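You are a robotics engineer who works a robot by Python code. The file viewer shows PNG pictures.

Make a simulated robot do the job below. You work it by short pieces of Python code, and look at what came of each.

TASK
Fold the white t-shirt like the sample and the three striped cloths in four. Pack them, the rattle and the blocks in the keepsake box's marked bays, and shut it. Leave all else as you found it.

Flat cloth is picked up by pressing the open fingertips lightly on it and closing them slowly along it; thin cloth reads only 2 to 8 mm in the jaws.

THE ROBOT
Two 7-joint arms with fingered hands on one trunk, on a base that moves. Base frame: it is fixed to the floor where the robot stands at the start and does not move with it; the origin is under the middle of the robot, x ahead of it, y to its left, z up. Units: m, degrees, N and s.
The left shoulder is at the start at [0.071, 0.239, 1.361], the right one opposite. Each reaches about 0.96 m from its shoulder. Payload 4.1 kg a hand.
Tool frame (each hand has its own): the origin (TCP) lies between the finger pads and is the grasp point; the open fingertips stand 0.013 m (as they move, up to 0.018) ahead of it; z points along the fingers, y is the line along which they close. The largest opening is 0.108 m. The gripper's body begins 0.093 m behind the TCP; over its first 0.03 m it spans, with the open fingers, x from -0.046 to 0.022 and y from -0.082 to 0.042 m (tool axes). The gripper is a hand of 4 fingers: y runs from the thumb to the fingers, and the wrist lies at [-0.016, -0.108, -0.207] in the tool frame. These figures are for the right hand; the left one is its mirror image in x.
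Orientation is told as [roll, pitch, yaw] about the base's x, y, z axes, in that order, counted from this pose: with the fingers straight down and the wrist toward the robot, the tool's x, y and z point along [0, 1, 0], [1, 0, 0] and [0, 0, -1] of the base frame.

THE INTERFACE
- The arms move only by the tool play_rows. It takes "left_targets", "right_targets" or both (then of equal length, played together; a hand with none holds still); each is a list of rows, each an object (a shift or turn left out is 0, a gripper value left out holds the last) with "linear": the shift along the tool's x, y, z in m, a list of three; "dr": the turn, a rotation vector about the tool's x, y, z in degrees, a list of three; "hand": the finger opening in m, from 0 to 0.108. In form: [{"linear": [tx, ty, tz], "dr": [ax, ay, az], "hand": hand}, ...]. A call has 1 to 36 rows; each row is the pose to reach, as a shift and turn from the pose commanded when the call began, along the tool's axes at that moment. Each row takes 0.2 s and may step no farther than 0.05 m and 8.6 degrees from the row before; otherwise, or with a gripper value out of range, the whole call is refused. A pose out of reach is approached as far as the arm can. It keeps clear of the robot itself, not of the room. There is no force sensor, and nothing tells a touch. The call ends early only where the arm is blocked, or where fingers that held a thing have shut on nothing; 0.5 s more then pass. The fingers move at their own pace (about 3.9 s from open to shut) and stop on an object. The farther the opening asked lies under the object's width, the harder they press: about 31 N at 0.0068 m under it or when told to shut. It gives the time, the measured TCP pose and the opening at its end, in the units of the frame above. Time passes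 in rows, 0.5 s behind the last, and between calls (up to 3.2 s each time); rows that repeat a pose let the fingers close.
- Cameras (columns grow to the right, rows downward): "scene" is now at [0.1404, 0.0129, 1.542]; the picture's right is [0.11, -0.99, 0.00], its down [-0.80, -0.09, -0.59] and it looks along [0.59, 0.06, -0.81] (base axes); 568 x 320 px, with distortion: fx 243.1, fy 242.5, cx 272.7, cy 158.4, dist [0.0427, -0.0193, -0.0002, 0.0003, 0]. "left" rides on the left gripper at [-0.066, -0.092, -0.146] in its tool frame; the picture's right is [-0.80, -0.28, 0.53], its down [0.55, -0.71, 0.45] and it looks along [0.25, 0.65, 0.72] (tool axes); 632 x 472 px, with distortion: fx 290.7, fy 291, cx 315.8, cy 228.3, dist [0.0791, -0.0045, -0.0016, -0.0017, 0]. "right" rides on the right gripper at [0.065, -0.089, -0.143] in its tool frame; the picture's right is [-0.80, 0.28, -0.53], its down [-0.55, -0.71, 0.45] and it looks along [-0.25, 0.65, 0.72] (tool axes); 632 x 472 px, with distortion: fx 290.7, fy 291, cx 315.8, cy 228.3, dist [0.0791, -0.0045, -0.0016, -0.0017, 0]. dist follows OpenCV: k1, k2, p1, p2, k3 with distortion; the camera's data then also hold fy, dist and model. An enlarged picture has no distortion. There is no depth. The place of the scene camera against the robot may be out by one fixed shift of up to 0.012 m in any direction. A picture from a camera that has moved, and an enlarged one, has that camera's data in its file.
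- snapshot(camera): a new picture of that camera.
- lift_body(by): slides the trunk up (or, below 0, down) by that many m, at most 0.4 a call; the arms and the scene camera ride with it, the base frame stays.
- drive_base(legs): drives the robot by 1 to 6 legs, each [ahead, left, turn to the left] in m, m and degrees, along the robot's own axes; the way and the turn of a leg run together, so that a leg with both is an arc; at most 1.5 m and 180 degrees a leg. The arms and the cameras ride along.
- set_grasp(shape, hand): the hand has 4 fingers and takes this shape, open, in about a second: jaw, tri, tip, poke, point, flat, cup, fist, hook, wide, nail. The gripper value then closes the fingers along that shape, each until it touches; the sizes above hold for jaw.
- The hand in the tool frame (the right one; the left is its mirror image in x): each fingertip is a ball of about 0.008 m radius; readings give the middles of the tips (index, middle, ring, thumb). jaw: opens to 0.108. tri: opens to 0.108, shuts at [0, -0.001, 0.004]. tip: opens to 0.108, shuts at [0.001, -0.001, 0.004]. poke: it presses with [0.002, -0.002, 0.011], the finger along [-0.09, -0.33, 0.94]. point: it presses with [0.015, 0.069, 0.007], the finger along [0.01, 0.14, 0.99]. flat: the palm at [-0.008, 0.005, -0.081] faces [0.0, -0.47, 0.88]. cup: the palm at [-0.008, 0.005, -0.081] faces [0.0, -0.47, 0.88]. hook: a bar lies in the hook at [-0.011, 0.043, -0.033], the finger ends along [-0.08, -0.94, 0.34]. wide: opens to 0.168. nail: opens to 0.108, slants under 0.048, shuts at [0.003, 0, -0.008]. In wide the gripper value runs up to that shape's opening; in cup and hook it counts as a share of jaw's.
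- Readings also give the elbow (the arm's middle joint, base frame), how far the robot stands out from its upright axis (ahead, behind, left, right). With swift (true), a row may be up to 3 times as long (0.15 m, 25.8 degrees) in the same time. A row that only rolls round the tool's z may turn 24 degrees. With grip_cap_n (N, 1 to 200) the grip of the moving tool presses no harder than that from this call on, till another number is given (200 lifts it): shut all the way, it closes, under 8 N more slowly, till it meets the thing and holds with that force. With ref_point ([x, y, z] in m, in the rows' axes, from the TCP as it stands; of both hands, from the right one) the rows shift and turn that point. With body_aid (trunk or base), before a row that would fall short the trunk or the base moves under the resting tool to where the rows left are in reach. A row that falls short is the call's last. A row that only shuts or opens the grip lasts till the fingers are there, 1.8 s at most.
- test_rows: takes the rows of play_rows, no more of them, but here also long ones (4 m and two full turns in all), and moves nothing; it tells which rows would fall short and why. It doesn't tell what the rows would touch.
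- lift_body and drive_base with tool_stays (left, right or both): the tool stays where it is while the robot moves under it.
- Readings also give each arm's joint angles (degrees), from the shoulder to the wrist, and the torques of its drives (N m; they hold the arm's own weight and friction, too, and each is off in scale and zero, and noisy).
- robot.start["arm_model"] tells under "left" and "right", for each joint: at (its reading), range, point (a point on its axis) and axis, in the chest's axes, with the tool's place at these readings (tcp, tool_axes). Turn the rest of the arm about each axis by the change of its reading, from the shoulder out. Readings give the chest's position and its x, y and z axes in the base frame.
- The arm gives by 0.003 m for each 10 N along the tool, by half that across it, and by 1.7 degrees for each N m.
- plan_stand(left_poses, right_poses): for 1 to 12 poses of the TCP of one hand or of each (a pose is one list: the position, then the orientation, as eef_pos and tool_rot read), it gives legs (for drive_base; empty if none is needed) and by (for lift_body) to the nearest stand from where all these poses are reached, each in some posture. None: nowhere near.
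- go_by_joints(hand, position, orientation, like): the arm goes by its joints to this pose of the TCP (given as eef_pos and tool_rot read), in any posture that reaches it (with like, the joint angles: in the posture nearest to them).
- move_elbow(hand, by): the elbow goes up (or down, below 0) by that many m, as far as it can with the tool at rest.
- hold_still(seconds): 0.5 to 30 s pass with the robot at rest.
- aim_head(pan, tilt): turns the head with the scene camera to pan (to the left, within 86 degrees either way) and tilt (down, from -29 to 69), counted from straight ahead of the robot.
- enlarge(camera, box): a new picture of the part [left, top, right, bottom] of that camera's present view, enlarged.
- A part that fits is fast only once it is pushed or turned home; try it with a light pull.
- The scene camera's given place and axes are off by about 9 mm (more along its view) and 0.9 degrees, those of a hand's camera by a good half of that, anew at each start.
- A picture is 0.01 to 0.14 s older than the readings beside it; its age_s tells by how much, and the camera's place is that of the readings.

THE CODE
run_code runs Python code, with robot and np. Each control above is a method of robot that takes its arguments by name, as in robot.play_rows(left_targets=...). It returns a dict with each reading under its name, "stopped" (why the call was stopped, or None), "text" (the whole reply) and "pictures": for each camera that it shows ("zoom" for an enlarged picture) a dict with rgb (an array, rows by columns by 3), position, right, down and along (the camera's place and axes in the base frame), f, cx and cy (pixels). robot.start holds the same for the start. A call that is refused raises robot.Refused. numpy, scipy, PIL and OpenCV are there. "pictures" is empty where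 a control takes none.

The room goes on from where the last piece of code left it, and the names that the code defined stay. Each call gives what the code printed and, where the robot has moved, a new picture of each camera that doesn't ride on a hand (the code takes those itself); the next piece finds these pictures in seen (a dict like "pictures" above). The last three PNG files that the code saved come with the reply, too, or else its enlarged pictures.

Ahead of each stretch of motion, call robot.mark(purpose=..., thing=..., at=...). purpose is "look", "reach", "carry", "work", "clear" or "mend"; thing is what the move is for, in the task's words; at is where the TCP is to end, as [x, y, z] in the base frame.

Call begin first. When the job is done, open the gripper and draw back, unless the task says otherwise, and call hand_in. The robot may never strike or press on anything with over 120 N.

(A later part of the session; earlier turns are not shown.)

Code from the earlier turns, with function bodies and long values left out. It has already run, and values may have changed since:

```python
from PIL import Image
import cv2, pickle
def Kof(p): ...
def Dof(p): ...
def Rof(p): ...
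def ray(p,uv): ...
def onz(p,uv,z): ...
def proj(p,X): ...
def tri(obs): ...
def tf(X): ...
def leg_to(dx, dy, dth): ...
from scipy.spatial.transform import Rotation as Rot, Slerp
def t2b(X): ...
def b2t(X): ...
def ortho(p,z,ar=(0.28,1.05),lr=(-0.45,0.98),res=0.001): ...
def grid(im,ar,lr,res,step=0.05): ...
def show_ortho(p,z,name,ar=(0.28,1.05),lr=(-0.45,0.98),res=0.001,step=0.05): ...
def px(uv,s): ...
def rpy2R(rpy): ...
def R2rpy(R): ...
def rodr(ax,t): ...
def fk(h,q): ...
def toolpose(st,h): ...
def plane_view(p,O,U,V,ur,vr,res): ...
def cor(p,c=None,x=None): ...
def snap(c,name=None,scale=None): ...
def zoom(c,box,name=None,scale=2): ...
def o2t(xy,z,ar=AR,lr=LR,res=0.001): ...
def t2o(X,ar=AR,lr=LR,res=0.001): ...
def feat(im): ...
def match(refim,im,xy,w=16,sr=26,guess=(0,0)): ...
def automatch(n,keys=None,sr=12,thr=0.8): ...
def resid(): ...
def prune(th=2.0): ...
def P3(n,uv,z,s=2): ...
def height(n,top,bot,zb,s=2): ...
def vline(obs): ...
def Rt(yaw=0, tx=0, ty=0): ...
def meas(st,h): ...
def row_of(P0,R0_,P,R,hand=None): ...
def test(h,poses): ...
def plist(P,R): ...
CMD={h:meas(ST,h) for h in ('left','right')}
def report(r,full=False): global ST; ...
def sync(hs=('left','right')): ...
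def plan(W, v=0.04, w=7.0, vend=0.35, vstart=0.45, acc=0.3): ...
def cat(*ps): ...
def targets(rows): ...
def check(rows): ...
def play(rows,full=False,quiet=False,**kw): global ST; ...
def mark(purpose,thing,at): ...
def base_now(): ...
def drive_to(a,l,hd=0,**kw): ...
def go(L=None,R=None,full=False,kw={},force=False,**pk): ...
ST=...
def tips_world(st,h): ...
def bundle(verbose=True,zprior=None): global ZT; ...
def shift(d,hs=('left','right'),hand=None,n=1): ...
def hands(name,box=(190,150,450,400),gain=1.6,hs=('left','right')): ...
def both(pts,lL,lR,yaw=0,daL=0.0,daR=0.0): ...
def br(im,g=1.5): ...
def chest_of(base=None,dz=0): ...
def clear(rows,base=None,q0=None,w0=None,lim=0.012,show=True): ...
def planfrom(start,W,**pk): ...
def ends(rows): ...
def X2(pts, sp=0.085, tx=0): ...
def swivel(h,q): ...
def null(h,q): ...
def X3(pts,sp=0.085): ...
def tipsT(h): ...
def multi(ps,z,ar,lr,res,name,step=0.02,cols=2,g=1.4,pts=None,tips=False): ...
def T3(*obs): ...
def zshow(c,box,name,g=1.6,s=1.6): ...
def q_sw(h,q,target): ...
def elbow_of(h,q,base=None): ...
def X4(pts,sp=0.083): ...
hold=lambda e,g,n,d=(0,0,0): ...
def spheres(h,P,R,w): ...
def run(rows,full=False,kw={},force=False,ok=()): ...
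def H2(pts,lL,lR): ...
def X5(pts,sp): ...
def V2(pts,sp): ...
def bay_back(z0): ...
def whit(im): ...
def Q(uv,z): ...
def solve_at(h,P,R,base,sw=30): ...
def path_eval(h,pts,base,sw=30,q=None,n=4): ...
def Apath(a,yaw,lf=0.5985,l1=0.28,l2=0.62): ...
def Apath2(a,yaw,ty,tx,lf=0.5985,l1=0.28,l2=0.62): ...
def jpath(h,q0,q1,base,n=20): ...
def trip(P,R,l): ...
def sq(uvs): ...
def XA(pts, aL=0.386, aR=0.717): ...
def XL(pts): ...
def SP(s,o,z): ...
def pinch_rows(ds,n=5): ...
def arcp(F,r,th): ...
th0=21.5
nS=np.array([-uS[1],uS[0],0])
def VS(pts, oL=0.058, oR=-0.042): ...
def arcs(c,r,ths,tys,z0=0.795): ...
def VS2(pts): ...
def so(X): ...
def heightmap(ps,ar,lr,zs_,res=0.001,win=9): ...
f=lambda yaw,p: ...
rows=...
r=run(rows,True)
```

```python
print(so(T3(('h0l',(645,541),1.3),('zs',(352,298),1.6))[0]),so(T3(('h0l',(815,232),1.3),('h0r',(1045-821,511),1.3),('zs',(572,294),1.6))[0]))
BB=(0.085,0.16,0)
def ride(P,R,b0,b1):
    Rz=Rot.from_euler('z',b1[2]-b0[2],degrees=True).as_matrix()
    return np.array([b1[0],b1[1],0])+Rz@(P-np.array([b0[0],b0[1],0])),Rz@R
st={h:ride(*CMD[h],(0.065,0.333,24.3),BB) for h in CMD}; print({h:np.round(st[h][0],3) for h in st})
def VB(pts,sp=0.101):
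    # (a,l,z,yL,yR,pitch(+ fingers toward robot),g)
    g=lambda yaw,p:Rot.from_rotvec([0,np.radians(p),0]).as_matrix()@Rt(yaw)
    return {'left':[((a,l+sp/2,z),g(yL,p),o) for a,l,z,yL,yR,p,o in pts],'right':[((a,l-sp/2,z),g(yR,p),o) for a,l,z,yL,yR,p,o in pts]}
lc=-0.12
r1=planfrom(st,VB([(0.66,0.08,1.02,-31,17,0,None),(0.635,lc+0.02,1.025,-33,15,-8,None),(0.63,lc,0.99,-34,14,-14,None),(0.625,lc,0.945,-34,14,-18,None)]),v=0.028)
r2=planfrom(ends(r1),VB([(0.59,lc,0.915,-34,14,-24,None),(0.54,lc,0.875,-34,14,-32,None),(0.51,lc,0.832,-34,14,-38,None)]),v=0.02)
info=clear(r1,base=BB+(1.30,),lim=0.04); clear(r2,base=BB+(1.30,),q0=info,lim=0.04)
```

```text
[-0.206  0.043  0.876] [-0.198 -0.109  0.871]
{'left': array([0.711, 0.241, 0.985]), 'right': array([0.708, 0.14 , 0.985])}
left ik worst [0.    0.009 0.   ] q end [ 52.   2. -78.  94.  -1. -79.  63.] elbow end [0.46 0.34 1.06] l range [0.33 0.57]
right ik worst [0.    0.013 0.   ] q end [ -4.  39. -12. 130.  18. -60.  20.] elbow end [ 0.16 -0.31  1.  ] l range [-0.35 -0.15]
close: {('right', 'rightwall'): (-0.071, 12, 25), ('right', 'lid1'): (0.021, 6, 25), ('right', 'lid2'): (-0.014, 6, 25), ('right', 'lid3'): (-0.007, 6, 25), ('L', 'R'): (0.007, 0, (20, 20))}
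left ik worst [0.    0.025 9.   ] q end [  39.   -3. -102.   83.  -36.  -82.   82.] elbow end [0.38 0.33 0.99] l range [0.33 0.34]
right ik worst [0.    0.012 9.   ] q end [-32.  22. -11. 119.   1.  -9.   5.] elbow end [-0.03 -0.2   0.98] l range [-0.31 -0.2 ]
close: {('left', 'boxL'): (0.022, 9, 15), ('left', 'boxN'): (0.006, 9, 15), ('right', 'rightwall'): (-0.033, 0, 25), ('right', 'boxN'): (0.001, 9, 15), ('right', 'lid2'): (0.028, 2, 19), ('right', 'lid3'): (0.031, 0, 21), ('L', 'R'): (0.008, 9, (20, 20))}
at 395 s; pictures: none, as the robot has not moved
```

```python
def Dpath(yL,yR,lc):
    a=VB([(0.74,lc+0.16,1.0,-30,16,-10,None),(0.755,lc+0.03,1.005,yL,yR,-22,None),(0.745,lc,0.985,yL,yR,-28,None),(0.72,lc,0.968,yL,yR,-30,None)])
    b=VB([(0.66,lc,0.952,yL,yR,-32,None),(0.59,lc,0.915,yL,yR,-34,None),(0.548,lc,0.87,yL,yR,-35,None),(0.53,lc,0.835,yL,yR,-35,None)])
    return a,b
for BB in ((0.12,0.22,0),(0.14,0.24,0),(0.10,0.24,-8),(0.14,0.26,-8)):
  for cz in (1.30,1.36):
    st={h:ride(*CMD[h],(0.065,0.333,24.3),BB) for h in CMD}
    st={h:(st[h][0]+[0,0,cz-1.30],st[h][1]) for h in st}
    a,b=Dpath(-38,9,-0.12)
    r1=planfrom(st,a,v=0.028); r2=planfrom(ends(r1),b,v=0.02)
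    print(BB,cz,np.round(st['right'][0],2)); clear(cat(r1,r2),base=BB+(cz,),lim=0.03)
```

```text
(0.12, 0.22, 0) 1.3 [0.74 0.2  0.98]
left ik worst [ 0.     0.019 16.   ] q end [ 37. -10. -99.  75. -33. -78.  75.] elbow end [0.39 0.34 0.99] l range [0.34 0.62]
right ik worst [ 0.    0.01 16.  ] q end [-34.  28.  -7. 118.   2.  -9.  16.] elbow end [-0.01 -0.18  1.01] l range [-0.29 -0.1 ]
close: {('left', 'boxL'): (0.024, 30, 15), ('left', 'boxN'): (0.029, 30, 15), ('right', 'rightwall'): (-0.011, 13, 25), ('right', 'boxN'): (0.021, 30, 15), ('right', 'lid2'): (0.0, 8, 25), ('right', 'lid3'): (0.005, 8, 25), ('L', 'R'): (0.004, 9, (20, 20))}
(0.12, 0.22, 0) 1.36 [0.74 0.2  1.04]
left ik worst [ 0.     0.018 16.   ] q end [ 30. -12. -98.  63. -41. -69.  80.] elbow end [0.36 0.34 1.04] l range [0.33 0.62]
right ik worst [0.    0.006 0.   ] q end [-31.  25.  -9. 106.  -5.   0.  20.] elbow end [ 0.01 -0.16  1.05] l range [-0.28 -0.1 ]
close: {('left', 'boxL'): (0.024, 30, 15), ('left', 'boxN'): (0.029, 30, 15), ('right', 'rightwall'): (-0.006, 13, 25), ('right', 'boxN'): (0.021, 30, 15), ('right', 'lid2'): (0.021, 7, 25), ('right', 'lid3'): (0.021, 7, 25), ('L', 'R'): (0.004, 9, (20, 20))}
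(0.14, 0.24, 0) 1.3 [0.76 0.22 0.98]
left ik worst [ 0.     0.018 17.   ] q end [  38.  -14. -102.   73.  -31.  -80.   78.] elbow end [0.41 0.34 1.  ] l range [0.34 0.64]
right ik worst [ 0.     0.011 17.   ] q end [-37.  30.  -5. 119.   8.  -6.  11.] elbow end [-0.   -0.17  1.02] l range [-0.28 -0.08]
close: {('left', 'boxL'): (0.024, 31, 15), ('left', 'boxN'): (0.029, 31, 15), ('right', 'rightwall'): (0.0, 14, 25), ('right', 'boxN'): (0.021, 31, 15), ('right', 'lid2'): (0.006, 8, 25), ('right', 'lid3'): (0.011, 9, 25), ('L', 'R'): (0.004, 9, (20, 20))}
(0.14, 0.24, 0) 1.36 [0.76 0.22 1.04]
left ik worst [ 0.     0.017 17.   ] q end [  31.  -16. -102.   60.  -39.  -71.   82.] elbow end [0.37 0.33 1.04] l range [0.33 0.64]
right ik worst [0.    0.006 0.   ] q end [-34.  27.  -8. 106.  -0.   3.  17.] elbow end [ 0.01 -0.16  1.07] l range [-0.27 -0.08]
close: {('left', 'boxL'): (0.024, 31, 15), ('left', 'boxN'): (0.029, 31, 15), ('right', 'rightwall'): (0.004, 14, 25), ('right', 'boxN'): (0.021, 31, 15), ('right', 'lid2'): (0.026, 8, 25), ('right', 'lid3'): (0.026, 8, 25), ('L', 'R'): (0.004, 10, (20, 20))}
(0.1, 0.24, -8) 1.3 [0.71 0.13 0.98]
left ik worst [ 0.     0.021 27.   ] q end [ 37.  -7. -93.  75. -33. -79.  76.] elbow end [0.4  0.34 0.99] l range [0.34 0.59]
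right ik worst [ 0.     0.004 14.   ] q end [-22.  33. -14. 114.   7. -12.  13.] elbow end [-0.01 -0.18  0.99] l range [-0.26 -0.12]
close: {('left', 'boxL'): (0.024, 28, 15), ('left', 'boxN'): (0.029, 28, 15), ('right', 'rightwall'): (0.014, 11, 25), ('right', 'boxN'): (0.021, 28, 15), ('L', 'R'): (0.004, 6, (20, 20))}
(0.1, 0.24, -8) 1.36 [0.71 0.13 1.04]
left ik worst [ 0.     0.017 14.   ] q end [ 31.  -9. -93.  63. -40. -70.  81.] elbow end [0.37 0.33 1.04] l range [0.33 0.59]
right ik worst [ 0.     0.006 14.   ] q end [-20.  30. -16. 103.   2.  -3.  16.] elbow end [ 0.   -0.17  1.04] l range [-0.26 -0.12]
close: {('left', 'boxL'): (0.024, 28, 15), ('left', 'boxN'): (0.029, 28, 15), ('right', 'rightwall'): (0.021, 11, 25), ('right', 'boxN'): (0.021, 28, 15), ('L', 'R'): (0.004, 6, (20, 20))}
(0.14, 0.26, -8) 1.3 [0.75 0.15 0.98]
left ik worst [ 0.     0.016 15.   ] q end [ 39. -11. -99.  73. -30. -84.  79.] elbow end [0.43 0.33 1.  ] l range [0.33 0.61]
right ik worst [0.    0.014 0.   ] q end [-28.  36. -11. 117.  13.  -9.   9.] elbow end [-0.01 -0.17  1.01] l range [-0.26 -0.1 ]
close: {('left', 'boxL'): (0.024, 29, 15), ('left', 'boxN'): (0.029, 29, 15), ('right', 'rightwall'): (0.02, 12, 25), ('right', 'boxN'): (0.021, 29, 15), ('L', 'R'): (0.004, 7, (20, 20))}
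(0.14, 0.26, -8) 1.36 [0.75 0.15 1.04]
left ik worst [ 0.     0.016 15.   ] q end [ 32. -13. -98.  61. -37. -75.  83.] elbow end [0.4  0.33 1.04] l range [0.33 0.61]
right ik worst [ 0.     0.006 16.   ] q end [-25.  33. -15. 105.   7.   0.  13.] elbow end [ 0.01 -0.16  1.06] l range [-0.25 -0.1 ]
close: {('left', 'boxL'): (0.024, 29, 15), ('left', 'boxN'): (0.029, 29, 15), ('right', 'rightwall'): (0.025, 12, 25), ('right', 'boxN'): (0.021, 29, 15), ('L', 'R'): (0.004, 7, (20, 20))}
at 395 s; pictures: none, as the robot has not moved
```

```python
BB=(0.115,0.275,-12)
st={h:ride(*CMD[h],(0.065,0.333,24.3),BB) for h in CMD}
a,b=Dpath(-38,10,-0.12); a={h:v[1:] for h,v in a.items()}
r1=planfrom(st,a,v=0.028); r2=planfrom(ends(r1),b,v=0.02)
print(np.round(st['right'][0],2)); clear(cat(r1,r2),base=BB+(1.30,),lim=0.05)
mark('carry','white t-shirt',(0.53,-0.17,0.835))
drive_to(*BB)
hands('h0',(60,100,560,470),gain=1.4)
```

```text
[0.72 0.13 0.98]
left ik worst [ 0.     0.016 14.   ] q end [ 39. -10. -93.  71. -31. -82.  78.] elbow end [0.42 0.33 1.  ] l range [0.33 0.6 ]
right ik worst [ 0.     0.005 15.   ] q end [-19.  38. -16. 113.  18. -11.   6.] elbow end [-0.01 -0.18  1.  ] l range [-0.24 -0.1 ]
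close: {('left', 'table'): (0.048, 28, 13), ('left', 'boxL'): (0.024, 28, 15), ('left', 'boxN'): (0.029, 28, 15), ('right', 'table'): (0.046, 28, 13), ('right', 'rightwall'): (0.036, 11, 25), ('right', 'boxN'): (0.021, 28, 15), ('right', 'lid2'): (0.034, 20, 19), ('right', 'lid3'): (0.04, 20, 19), ('L', 'R'): (0.006, 1, (20, 20))}
L [0.7458 0.2271 0.9854] err mm [0. 0. 0.] deg [0. 0. 0.] w 0.0 elbow [0.54 0.61 1.09]
R [0.7222 0.1285 0.9852] err mm [0. 0. 0.] deg [0. 0. 0.] w 0.0 elbow [ 0.39 -0.1   1.03]
base [0.115 0.274] -11.5 chest z 1.2989 out [0.69, 0.29, 0.49, 0.38] t 397.7
at 398 s; pictures: scene, h0.png
```

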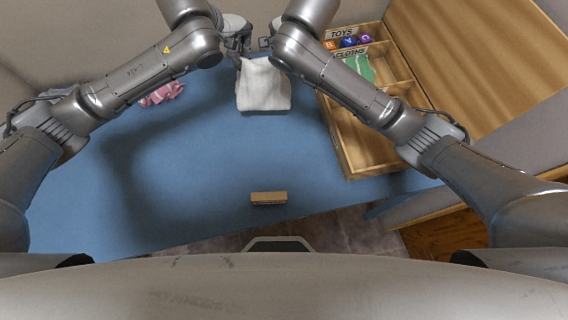

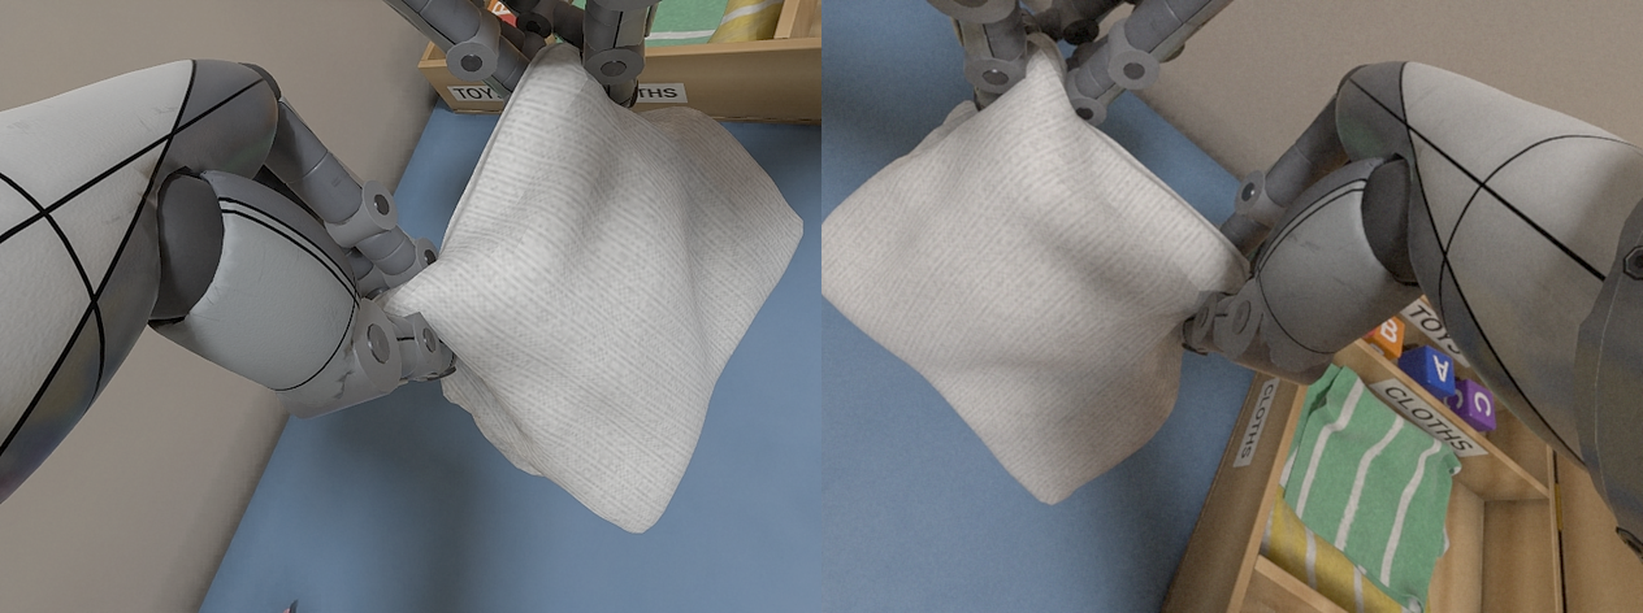

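```python
lc=-0.12
a=VB([(0.748,0.05,1.012,-36,12,-14,None),(0.752,lc+0.03,1.008,-38,10,-24,None),(0.748,lc,0.99,-38,10,-29,None),(0.742,lc,0.962,-38,10,-30,None)])
rows=plan(a,v=0.024,vend=0.25); clear(rows,lim=0.05)
r=run(rows,True)
hands('h0',(60,100,560,470),gain=1.4)
zs=zshow('scene',(310,30,470,190),'zs',g=1.2)
```

```text
left ik worst [0.    0.021 0.   ] q end [ 56.  -1. -72.  72. -10. -68.  62.] elbow end [0.53 0.34 1.08] l range [0.34 0.6 ]
right ik worst [0.   0.02 0.  ] q end [ 16.  42. -22. 106.  24. -37.  17.] elbow end [ 0.22 -0.24  1.03] l range [-0.25 -0.11]
close: {('right', 'rightwall'): (0.026, 13, 25), ('right', 'lid2'): (0.042, 16, 19), ('right', 'lid3'): (0.04, 16, 19), ('L', 'R'): (0.007, 2, (20, 20))}
close {('L', 'R'): (0.007, 2, (20, 20))}
L [ 0.7423 -0.0699  0.9623] err mm [ 0.3 -0.4  0.3] deg [ 0.1 -0.1  0.2] w 0.0 elbow [0.52 0.35 1.08]
   q [55.8, -0.9, -71.3, 72.7, -10.1, -68.3, 61.1] tau [19.93, -1.64, 6.17, 5.3, -1.54, 0.13, 0.09] 
   tips [[-0.0111, 0.0043, 0.0051], [0.0097, 0.0041, 0.0057], [0.0277, 0.0, -0.0005], [-0.0005, -0.0138, 0.003]]
R [ 0.7419 -0.1707  0.962 ] err mm [-0.1 -0.2  0. ] deg [ 0.2  0.  -0. ] w 0.0 elbow [ 0.21 -0.23  1.02]
   q [15.5, 41.5, -21.0, 106.0, 24.7, -37.4, 16.4] tau [15.98, 11.56, 7.7, 6.4, -1.27, 1.2, 0.02] 
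   tips [[0.0106, 0.0048, 0.0053], [-0.0111, 0.004, 0.0049], [-0.0281, 0.0004, 0.0008], [-0.0003, -0.0153, 0.0032]]
base [0.115 0.274] -11.5 chest z 1.299 out [0.74, 0.29, 0.31, 0.56] t 402.3
at 403 s; pictures: scene, h0.png, zs.png
```

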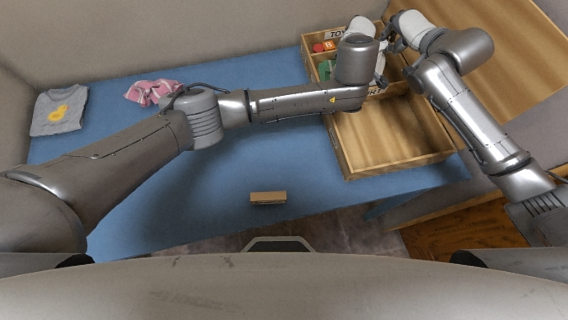

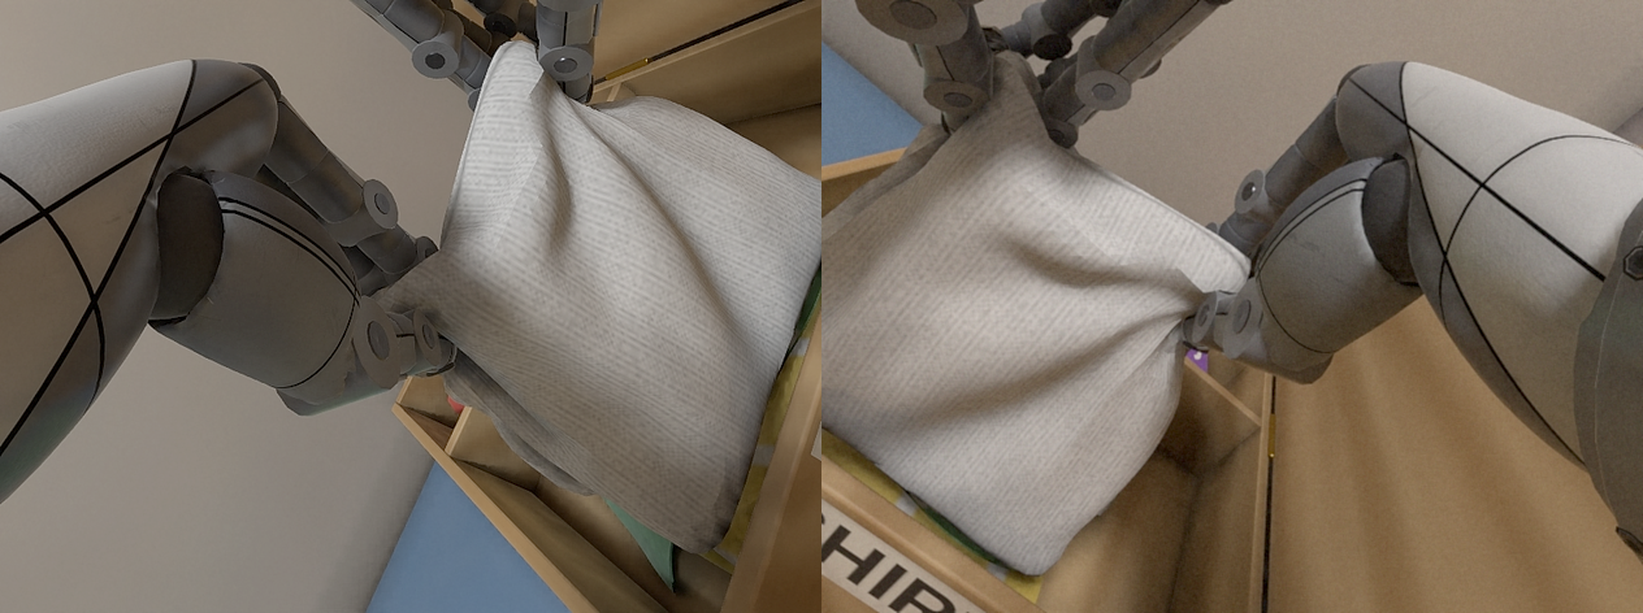

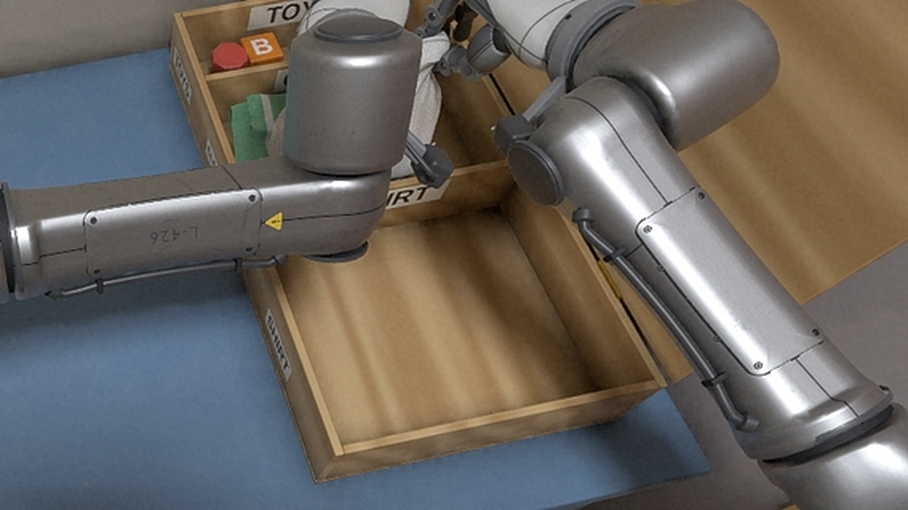

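```python
print(T3(('h0r',(1040-821,574),1.3),('zs',(392,176),1.6))[0], P3('h0l',(705,553),0.835,1.3), P3('h0r',(1040-821,574),0.835,1.3))
b=VB([(0.68,lc,0.953,-38,10,-32,None),(0.62,lc,0.936,-38,10,-34,None),(0.583,lc,0.903,-37,11,-35,None),(0.56,lc,0.868,-36,12,-36,None),(0.53,lc,0.838,-36,12,-36,None)])
rows=plan(b,v=0.018,vend=0.3); clear(rows,lim=0.04)
r=run(rows,True)
hands('h0',(60,100,560,470),gain=1.4)
zs=zshow('scene',(310,50,470,200),'zs',g=1.2)
```

```text
[ 0.7766 -0.2245  0.734 ] [ 0.7099 -0.041   0.835 ] [ 0.7074 -0.1931  0.835 ]
left ik worst [ 0.     0.013 15.   ] q end [ 37. -10. -93.  71. -34. -83.  79.] elbow end [0.41 0.33 0.99] l range [0.33 0.34]
right ik worst [ 0.     0.005 15.   ] q end [-20.  39. -16. 113.  15.  -9.   8.] elbow end [-0.01 -0.19  1.01] l range [-0.24 -0.19]
close: {('left', 'boxL'): (0.026, 16, 15), ('left', 'boxN'): (0.029, 16, 15), ('right', 'boxN'): (0.022, 16, 15), ('right', 'lid2'): (0.034, 7, 19), ('L', 'R'): (0.008, 12, (20, 20))}
close {('L', 'R'): (0.008, 12, (20, 20))}
L [ 0.5304 -0.0701  0.8382] err mm [ 0.4 -0.6  0.2] deg [ 0.  -0.3  0.2] w 0.0 elbow [0.45 0.32 1.03]
   q [46.7, -9.5, -101.5, 73.4, -22.4, -87.4, 86.9] tau [12.66, -6.77, 5.83, 5.19, -1.47, -0.5, 0.06] 
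   tips [[-0.0111, 0.0043, 0.0051], [0.0093, 0.0035, 0.0058], [0.0277, 0.0, -0.0005], [0.0008, -0.0127, 0.0034]]
R [ 0.5298 -0.1705  0.838 ] err mm [-0.2  0.   0. ] deg [0.1 0.3 0.2] w 0.0 elbow [-0.01 -0.19  1.01]
   q [-19.7, 39.8, -16.4, 113.4, 16.0, -8.7, 7.9] tau [3.84, 11.19, 5.68, 7.34, -0.97, 1.1, 0.03] 
   tips [[0.0106, 0.0048, 0.0053], [-0.0112, 0.0025, 0.0056], [-0.0281, 0.0004, 0.0008], [0.0004, -0.0137, 0.0028]]
base [0.115 0.274] -11.5 chest z 1.2986 out [0.52, 0.29, 0.32, 0.56] t 406.4
at 407 s; pictures: scene, h0.png, zs.png
```

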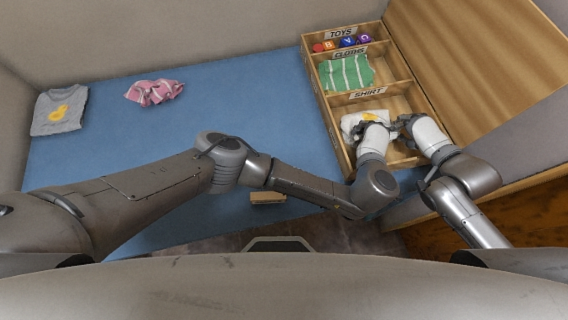

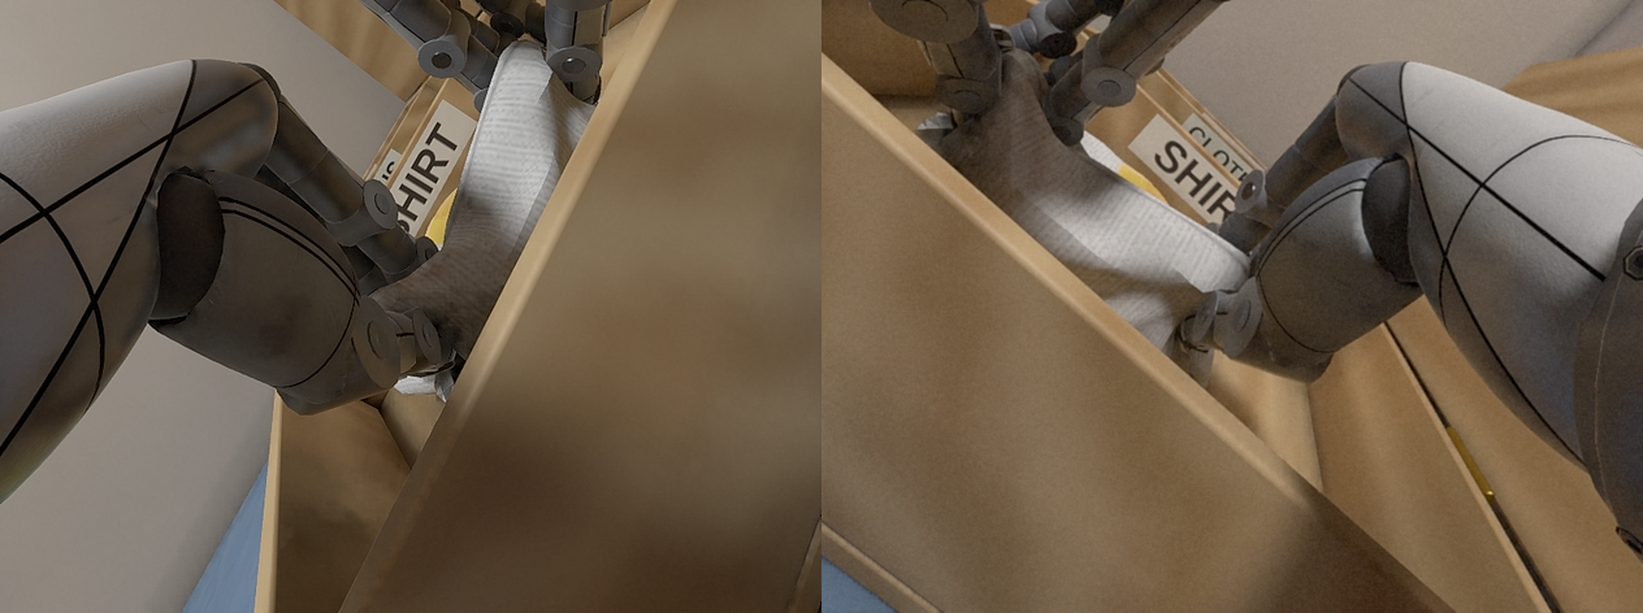

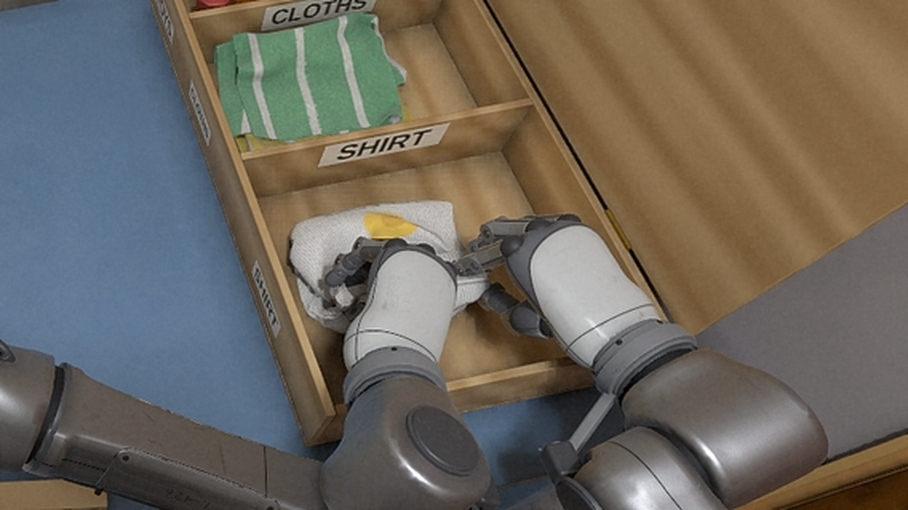

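```python
zs=zshow('scene',(345,95,425,160),'zs2',g=1.2)
multi([zs],0.797,(0.40,0.70),(-0.31,0.02),0.0005,'m0',step=0.02,cols=1,g=1.2,tips=True)
```

```text
at 407 s; pictures: zs2.png, m0.png
```

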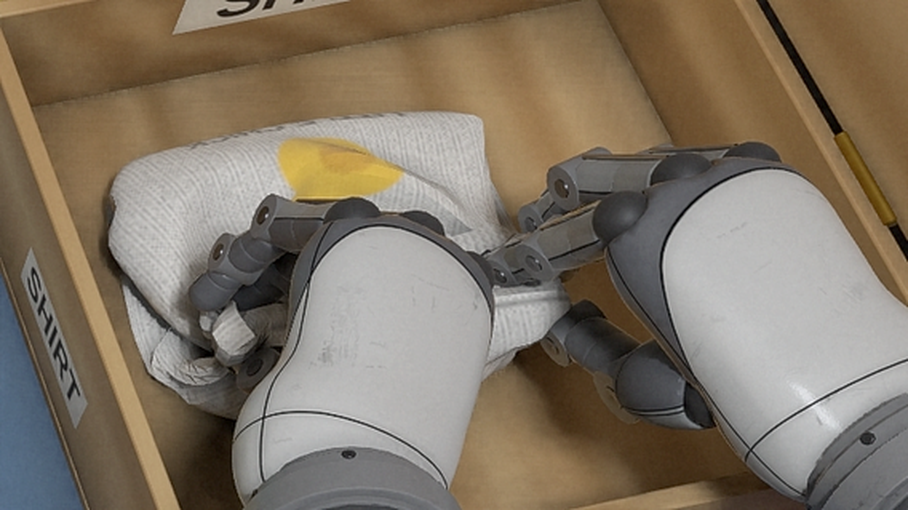

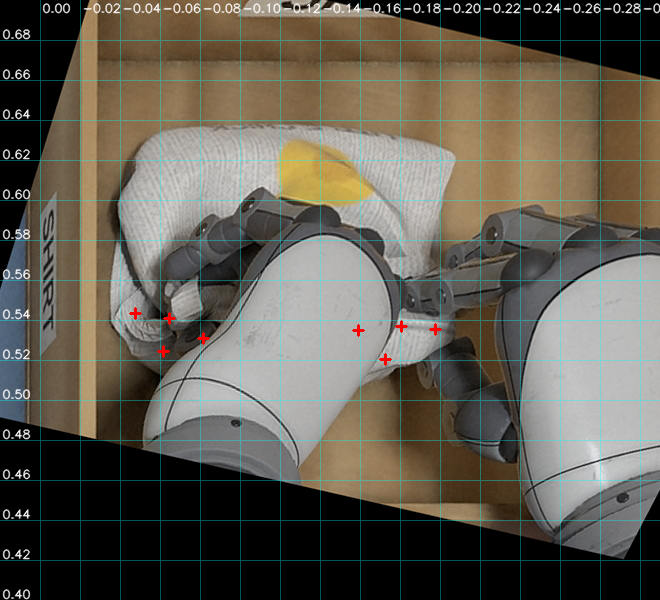

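```python
mark('clear','white t-shirt',(0.55,-0.17,0.905))
e=dict(CMD); ra=hold(e,0.04,8,(0.004,0,0.004))
rb=planfrom(ends(ra),VB([(0.53,lc,0.87,-35,13,-28,None),(0.54,lc,0.91,-33,15,-8,None)],0.112),v=0.018,w=6,vstart=0.6)
rows=cat(ra,rb); clear(rows,lim=0.04); r=run(rows,True)
hands('h0',(60,100,560,470),gain=1.4)
zs=zshow('scene',(335,85,435,165),'zs2',g=1.2)
```

```text
left ik worst [ 0.  0. 10.] q end [ 48.  -5. -79.  92.   2. -90.  74.] elbow end [0.48 0.34 1.04] l range [0.32 0.34]
right ik worst [ 0.     0.005 10.   ] q end [ -3.  63. -23. 127.  36. -46.  22.] elbow end [ 0.08 -0.31  1.11] l range [-0.31 -0.19]
close: {('left', 'boxL'): (0.02, 7, 14), ('left', 'boxN'): (0.03, 0, 15), ('right', 'rightwall'): (-0.034, 14, 25), ('right', 'boxN'): (0.023, 0, 15), ('right', 'lid2'): (0.029, 12, 19), ('right', 'lid3'): (0.026, 14, 19), ('L', 'R'): (0.008, 0, (20, 20))}
close {('right', 'rightwall'): (-0.034, 14, 25), ('L', 'R'): (0.008, 0, (20, 20))}
Traceback (most recent call last):
  File "code186", line 4, in <module>
    rows=cat(ra,rb); clear(rows,lim=0.04); r=run(rows,True)
                                             ~~~^^^^^^^^^^^
  File "code53", line 17, in run
    if bad and not force: raise RuntimeError('NOT RUN, would touch '+str(bad))
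                          ^^^^^^^^^^^^^^^^^^^^^^^^^^^^^^^^^^^^^^^^^^^^^^^^^^^^
RuntimeError: NOT RUN, would touch {('right', 'rightwall'): (-0.034, 14, 25)}
at 407 s; pictures: scene
```

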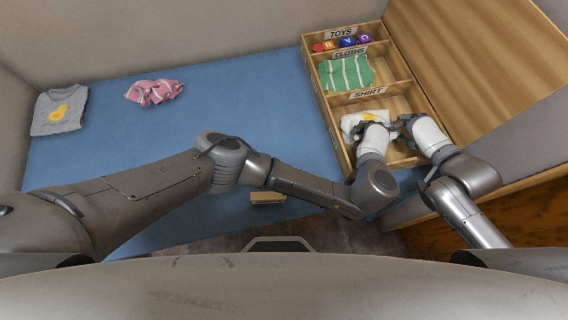

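```python
print(swivel('right',ST['right_joint angles']))
rb=planfrom(ends(ra),VB([(0.535,lc+0.003,0.872,-36,10,-34,None),(0.575,lc+0.012,0.915,-38,4,-28,None)],0.112),v=0.018,w=6,vstart=0.6)
rows=cat(ra,rb); clear(rows,lim=0.05); r=run(rows,True)
hands('h0',(60,100,560,470),gain=1.4)
zs=zshow('scene',(335,85,435,165),'zs2',g=1.2)
```

```text
60.83828704513828
left ik worst [ 0.     0.017 14.   ] q end [ 52.  -1. -89.  90. -12. -88.  76.] elbow end [0.51 0.35 1.06] l range [0.32 0.35]
right ik worst [0.    0.011 8.   ] q end [-11.  38. -13. 124.  15. -37.  19.] elbow end [ 0.05 -0.2   0.99] l range [-0.2  -0.19]
close: {('left', 'table'): (0.047, 7, 13), ('left', 'boxL'): (0.02, 7, 14), ('left', 'boxN'): (0.03, 0, 15), ('right', 'table'): (0.043, 6, 13), ('right', 'boxN'): (0.023, 0, 15), ('L', 'R'): (0.008, 0, (20, 20))}
close {('L', 'R'): (0.008, 0, (20, 20))}
L [ 0.5755 -0.0518  0.9152] err mm [0.5 0.2 0.2] deg [ 0.2  0.2 -0.1] w 0.0388 elbow [0.53 0.34 1.09]
   q [58.9, -0.5, -94.8, 91.2, -5.8, -89.8, 82.8] tau [16.93, -2.88, 7.54, 4.59, -1.7, -0.19, 0.15] 
   tips [[-0.0078, 0.0265, 0.0049], [0.0104, 0.0279, 0.0036], [0.0276, 0.0282, 0.0012], [0.0019, -0.0285, 0.0033]]
R [ 0.5746 -0.1636  0.9155] err mm [-0.4  0.4  0.5] deg [-0.1 -0.2  0.1] w 0.0419 elbow [ 0.05 -0.19  1.  ]
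   q [-11.2, 38.6, -12.8, 124.5, 14.7, -37.0, 19.4] tau [6.06, 10.14, 5.73, 7.52, -1.28, 1.22, -0.01] 
   tips [[0.0091, 0.0277, 0.004], [-0.0101, 0.0281, 0.0042], [-0.0276, 0.0282, -0.0006], [-0.0021, -0.0285, 0.0024]]
base [0.115 0.274] -11.5 chest z 1.2989 out [0.59, 0.29, 0.31, 0.56] t 410.7
at 411 s; pictures: scene, h0.png, zs2.png
```

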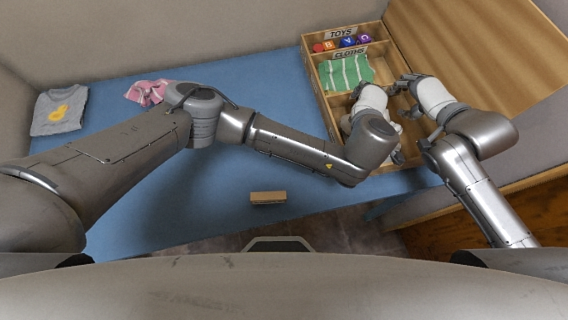

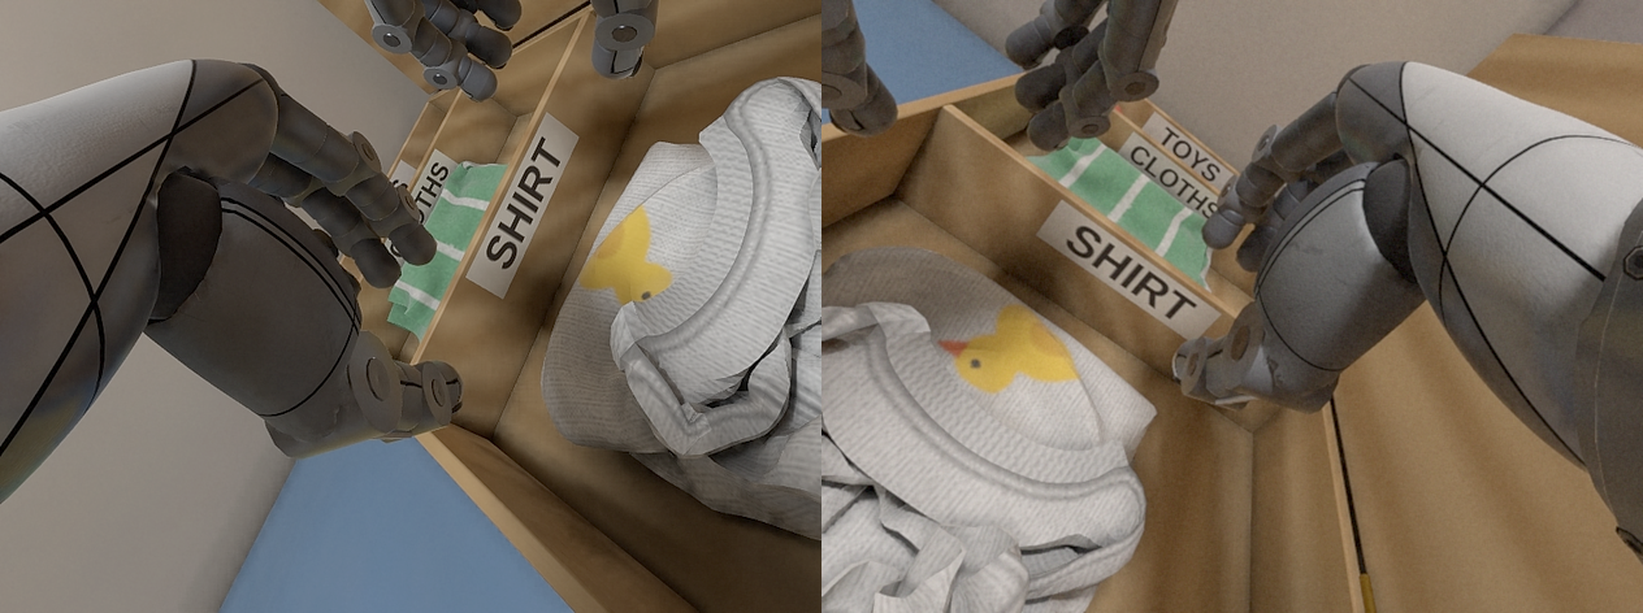

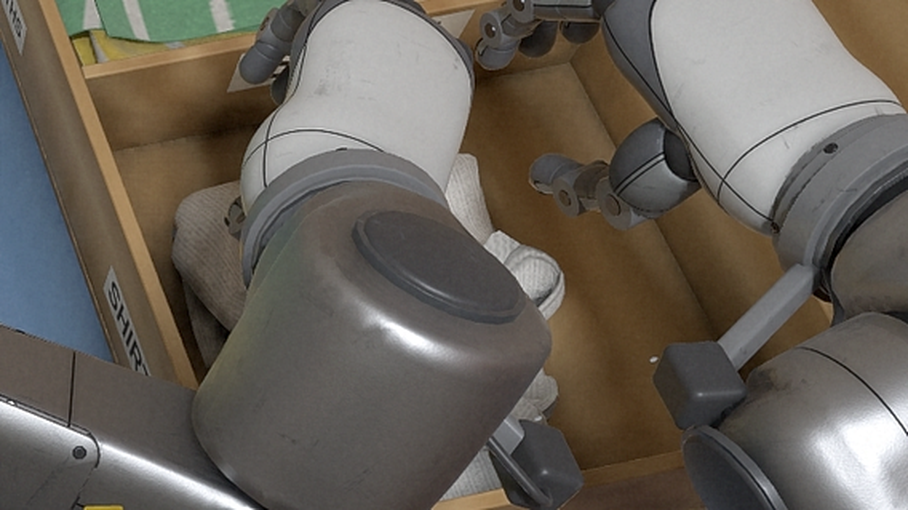

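```python
zl=zoom('left',(370,110,632,472),'pl',None); zr=zoom('right',(0,200,300,472),'pr',None)
pl=snap('left','fl',1.5); pr=snap('right','fr',1.5)
ar=(0.42,0.68); lr=(-0.25,0.01)
Z,B=heightmap([pl,pr],ar,lr,np.arange(0.785,0.86,0.001),win=13)
col=cv2.applyColorMap(np.clip((Z-0.787)/0.06*255,0,255).astype(np.uint8),cv2.COLORMAP_JET)[...,::-1].copy(); col[B<0.35]=0
im=grid(cv2.resize(col,None,fx=2,fy=2,interpolation=cv2.INTER_NEAREST),ar,lr,0.0005,0.02)
o2=grid(br(ortho(cor(pl),0.82,ar,lr,0.0005),1.3),ar,lr,0.0005,0.02); o3=grid(br(ortho(cor(pr),0.82,ar,lr,0.0005),1.3),ar,lr,0.0005,0.02)
h_=min(im.shape[0],o2.shape[0]); Image.fromarray(np.hstack([im[:h_],o2[:h_],o3[:h_]])).save('m0.png')
print('collar tip R',T3(('h0l',(702,133),1.3),('h0r',(1124-821,462),1.3)),'collar tip L',T3(('h0l',(632,303),1.3),('h0r',(930-821,320),1.3)),'eye',T3(('h0l',(646,296),1.3),('h0r',(976-821,364),1.3)))
```

```text
collar tip R (array([ 0.5662, -0.1796,  0.8315]), [[6.5, 0.1], [2.1, -6.3]]) collar tip L (array([ 0.5421, -0.0866,  0.8612]), [[-2.8, -0.9], [-1.8, 2.5]]) eye (array([ 0.5826, -0.106 ,  0.8135]), [[0.6, 0.2], [0.4, -0.6]])
at 411 s; pictures: fl.png, fr.png, m0.png
```

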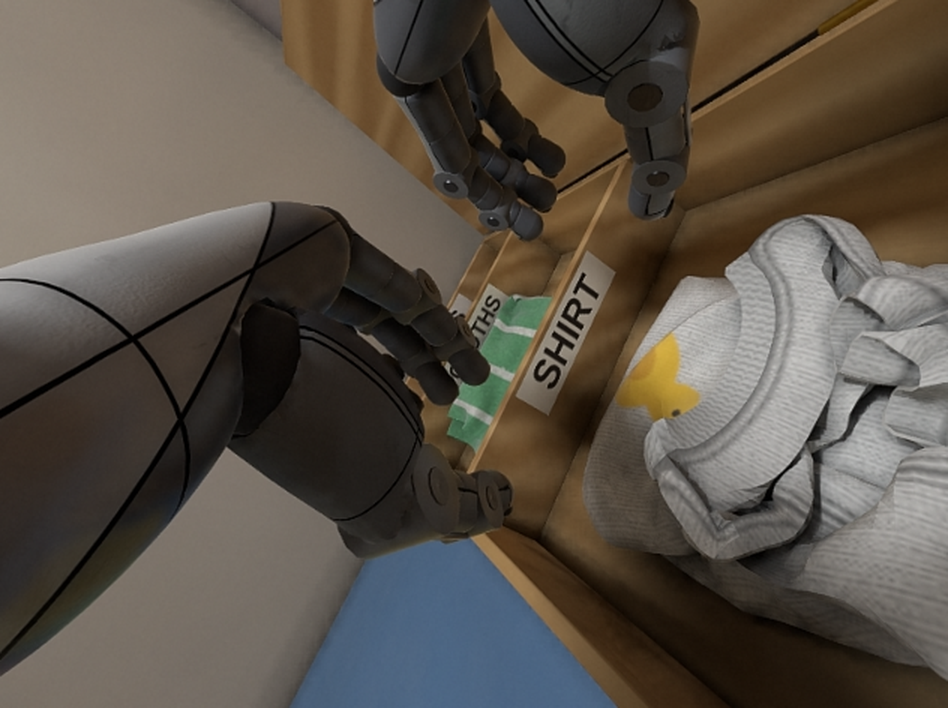

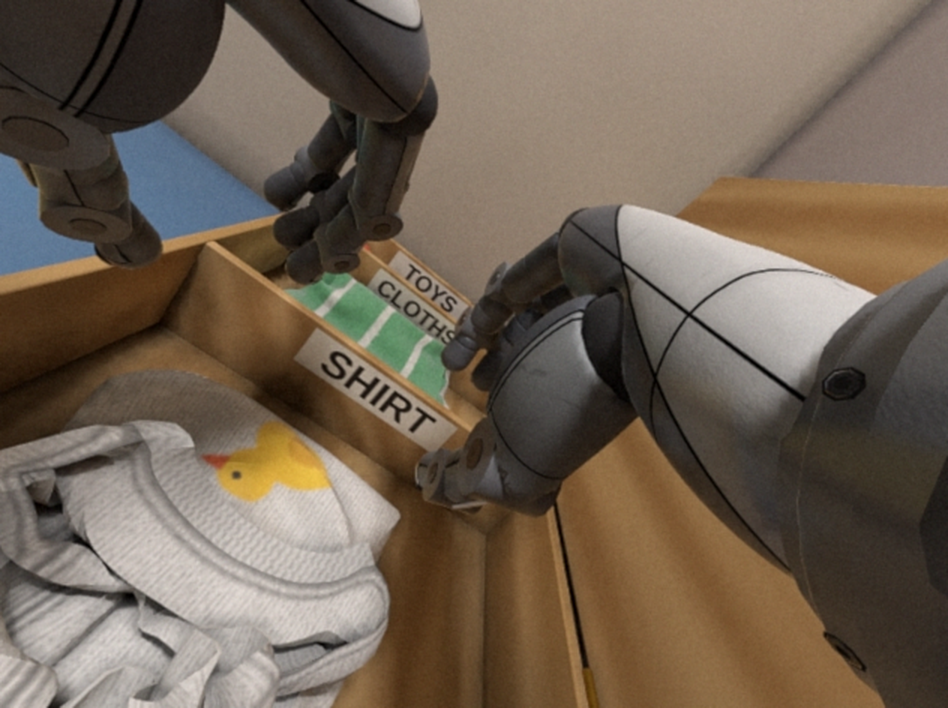

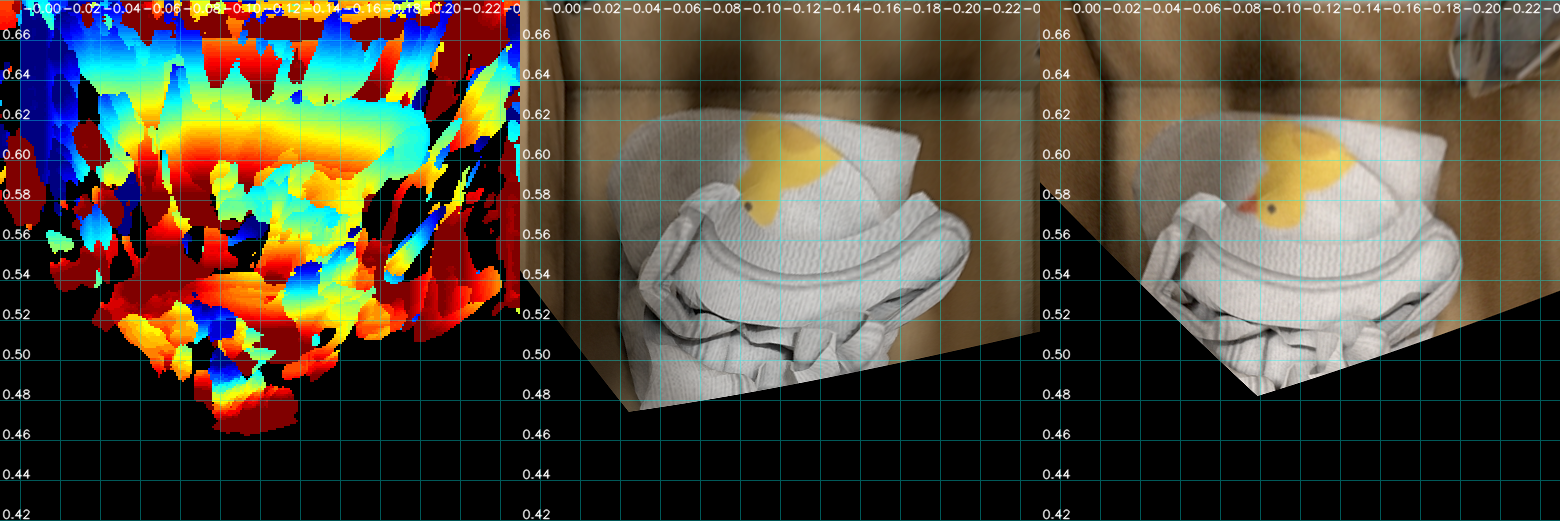

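```python
Rq=Rt(-88); Rr=Rot.from_rotvec([0,np.radians(-22),0]).as_matrix()@Rt(0)
r1=plan({'right':[((0.66,-0.20,0.925),Rr,0.035),((0.74,-0.215,0.93),Rr,None),((0.76,-0.21,0.93),Rr,None)],
         'left':[((0.585,-0.06,0.915),Rot.from_rotvec([0,np.radians(-14),0]).as_matrix()@Rt(-62),0.058),((0.604,-0.105,0.885),Rq,None),((0.606,-0.12,0.835),Rq,None)]},v=0.028,w=7,vend=0.5)
eR=ends(r1)['right']
r2=planfrom(ends(r1),{'left':[((0.595,-0.12,0.82),Rq,None),((0.53,-0.12,0.819),Rq,None),((0.47,-0.12,0.818),Rq,None),((0.46,-0.12,0.825),Rq,None),((0.465,-0.11,0.89),Rq,None),((0.49,-0.04,0.915),Rt(-75),None)],'right':[(eR[0],eR[1],None)]*6},v=0.016,vstart=0.7,vend=0.6)
rows=cat(r1,r2); print(check(rows)); clear(rows,lim=0.04)
```

```text
(32, ['every row is in reach'])
right ik worst [ 0.     0.008 10.   ] q end [ 20.  38. -19.  97.  25. -45.  20.] elbow end [ 0.25 -0.22  1.02] l range [-0.23 -0.2 ]
left ik worst [ 0.     0.018 12.   ] q end [ 66.  12. -90. 107.  31. -59.  58.] elbow end [0.58 0.39 1.15] l range [0.3  0.39]
close: {('right', 'lid2'): (0.015, 8, 19), ('right', 'lid3'): (0.015, 9, 19), ('left', 'boxN'): (0.016, 22, 4), ('left', 'div2'): (0.023, 11, 10), ('L', 'R'): (0.013, 8, (16, 20))}
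at 411 s; pictures: scene
```

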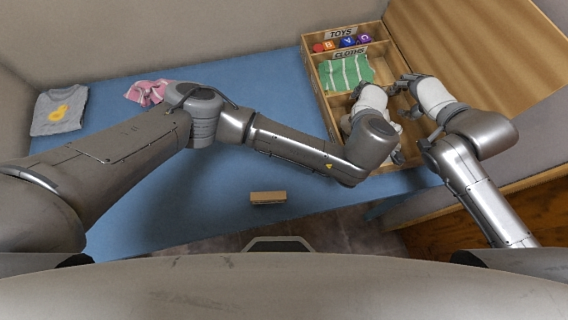

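```python
import inspect
snap('scene','s_a')
hands('h_a', box=(0,0,632,472))
```

```text
at 411 s; pictures: h_a.png
```

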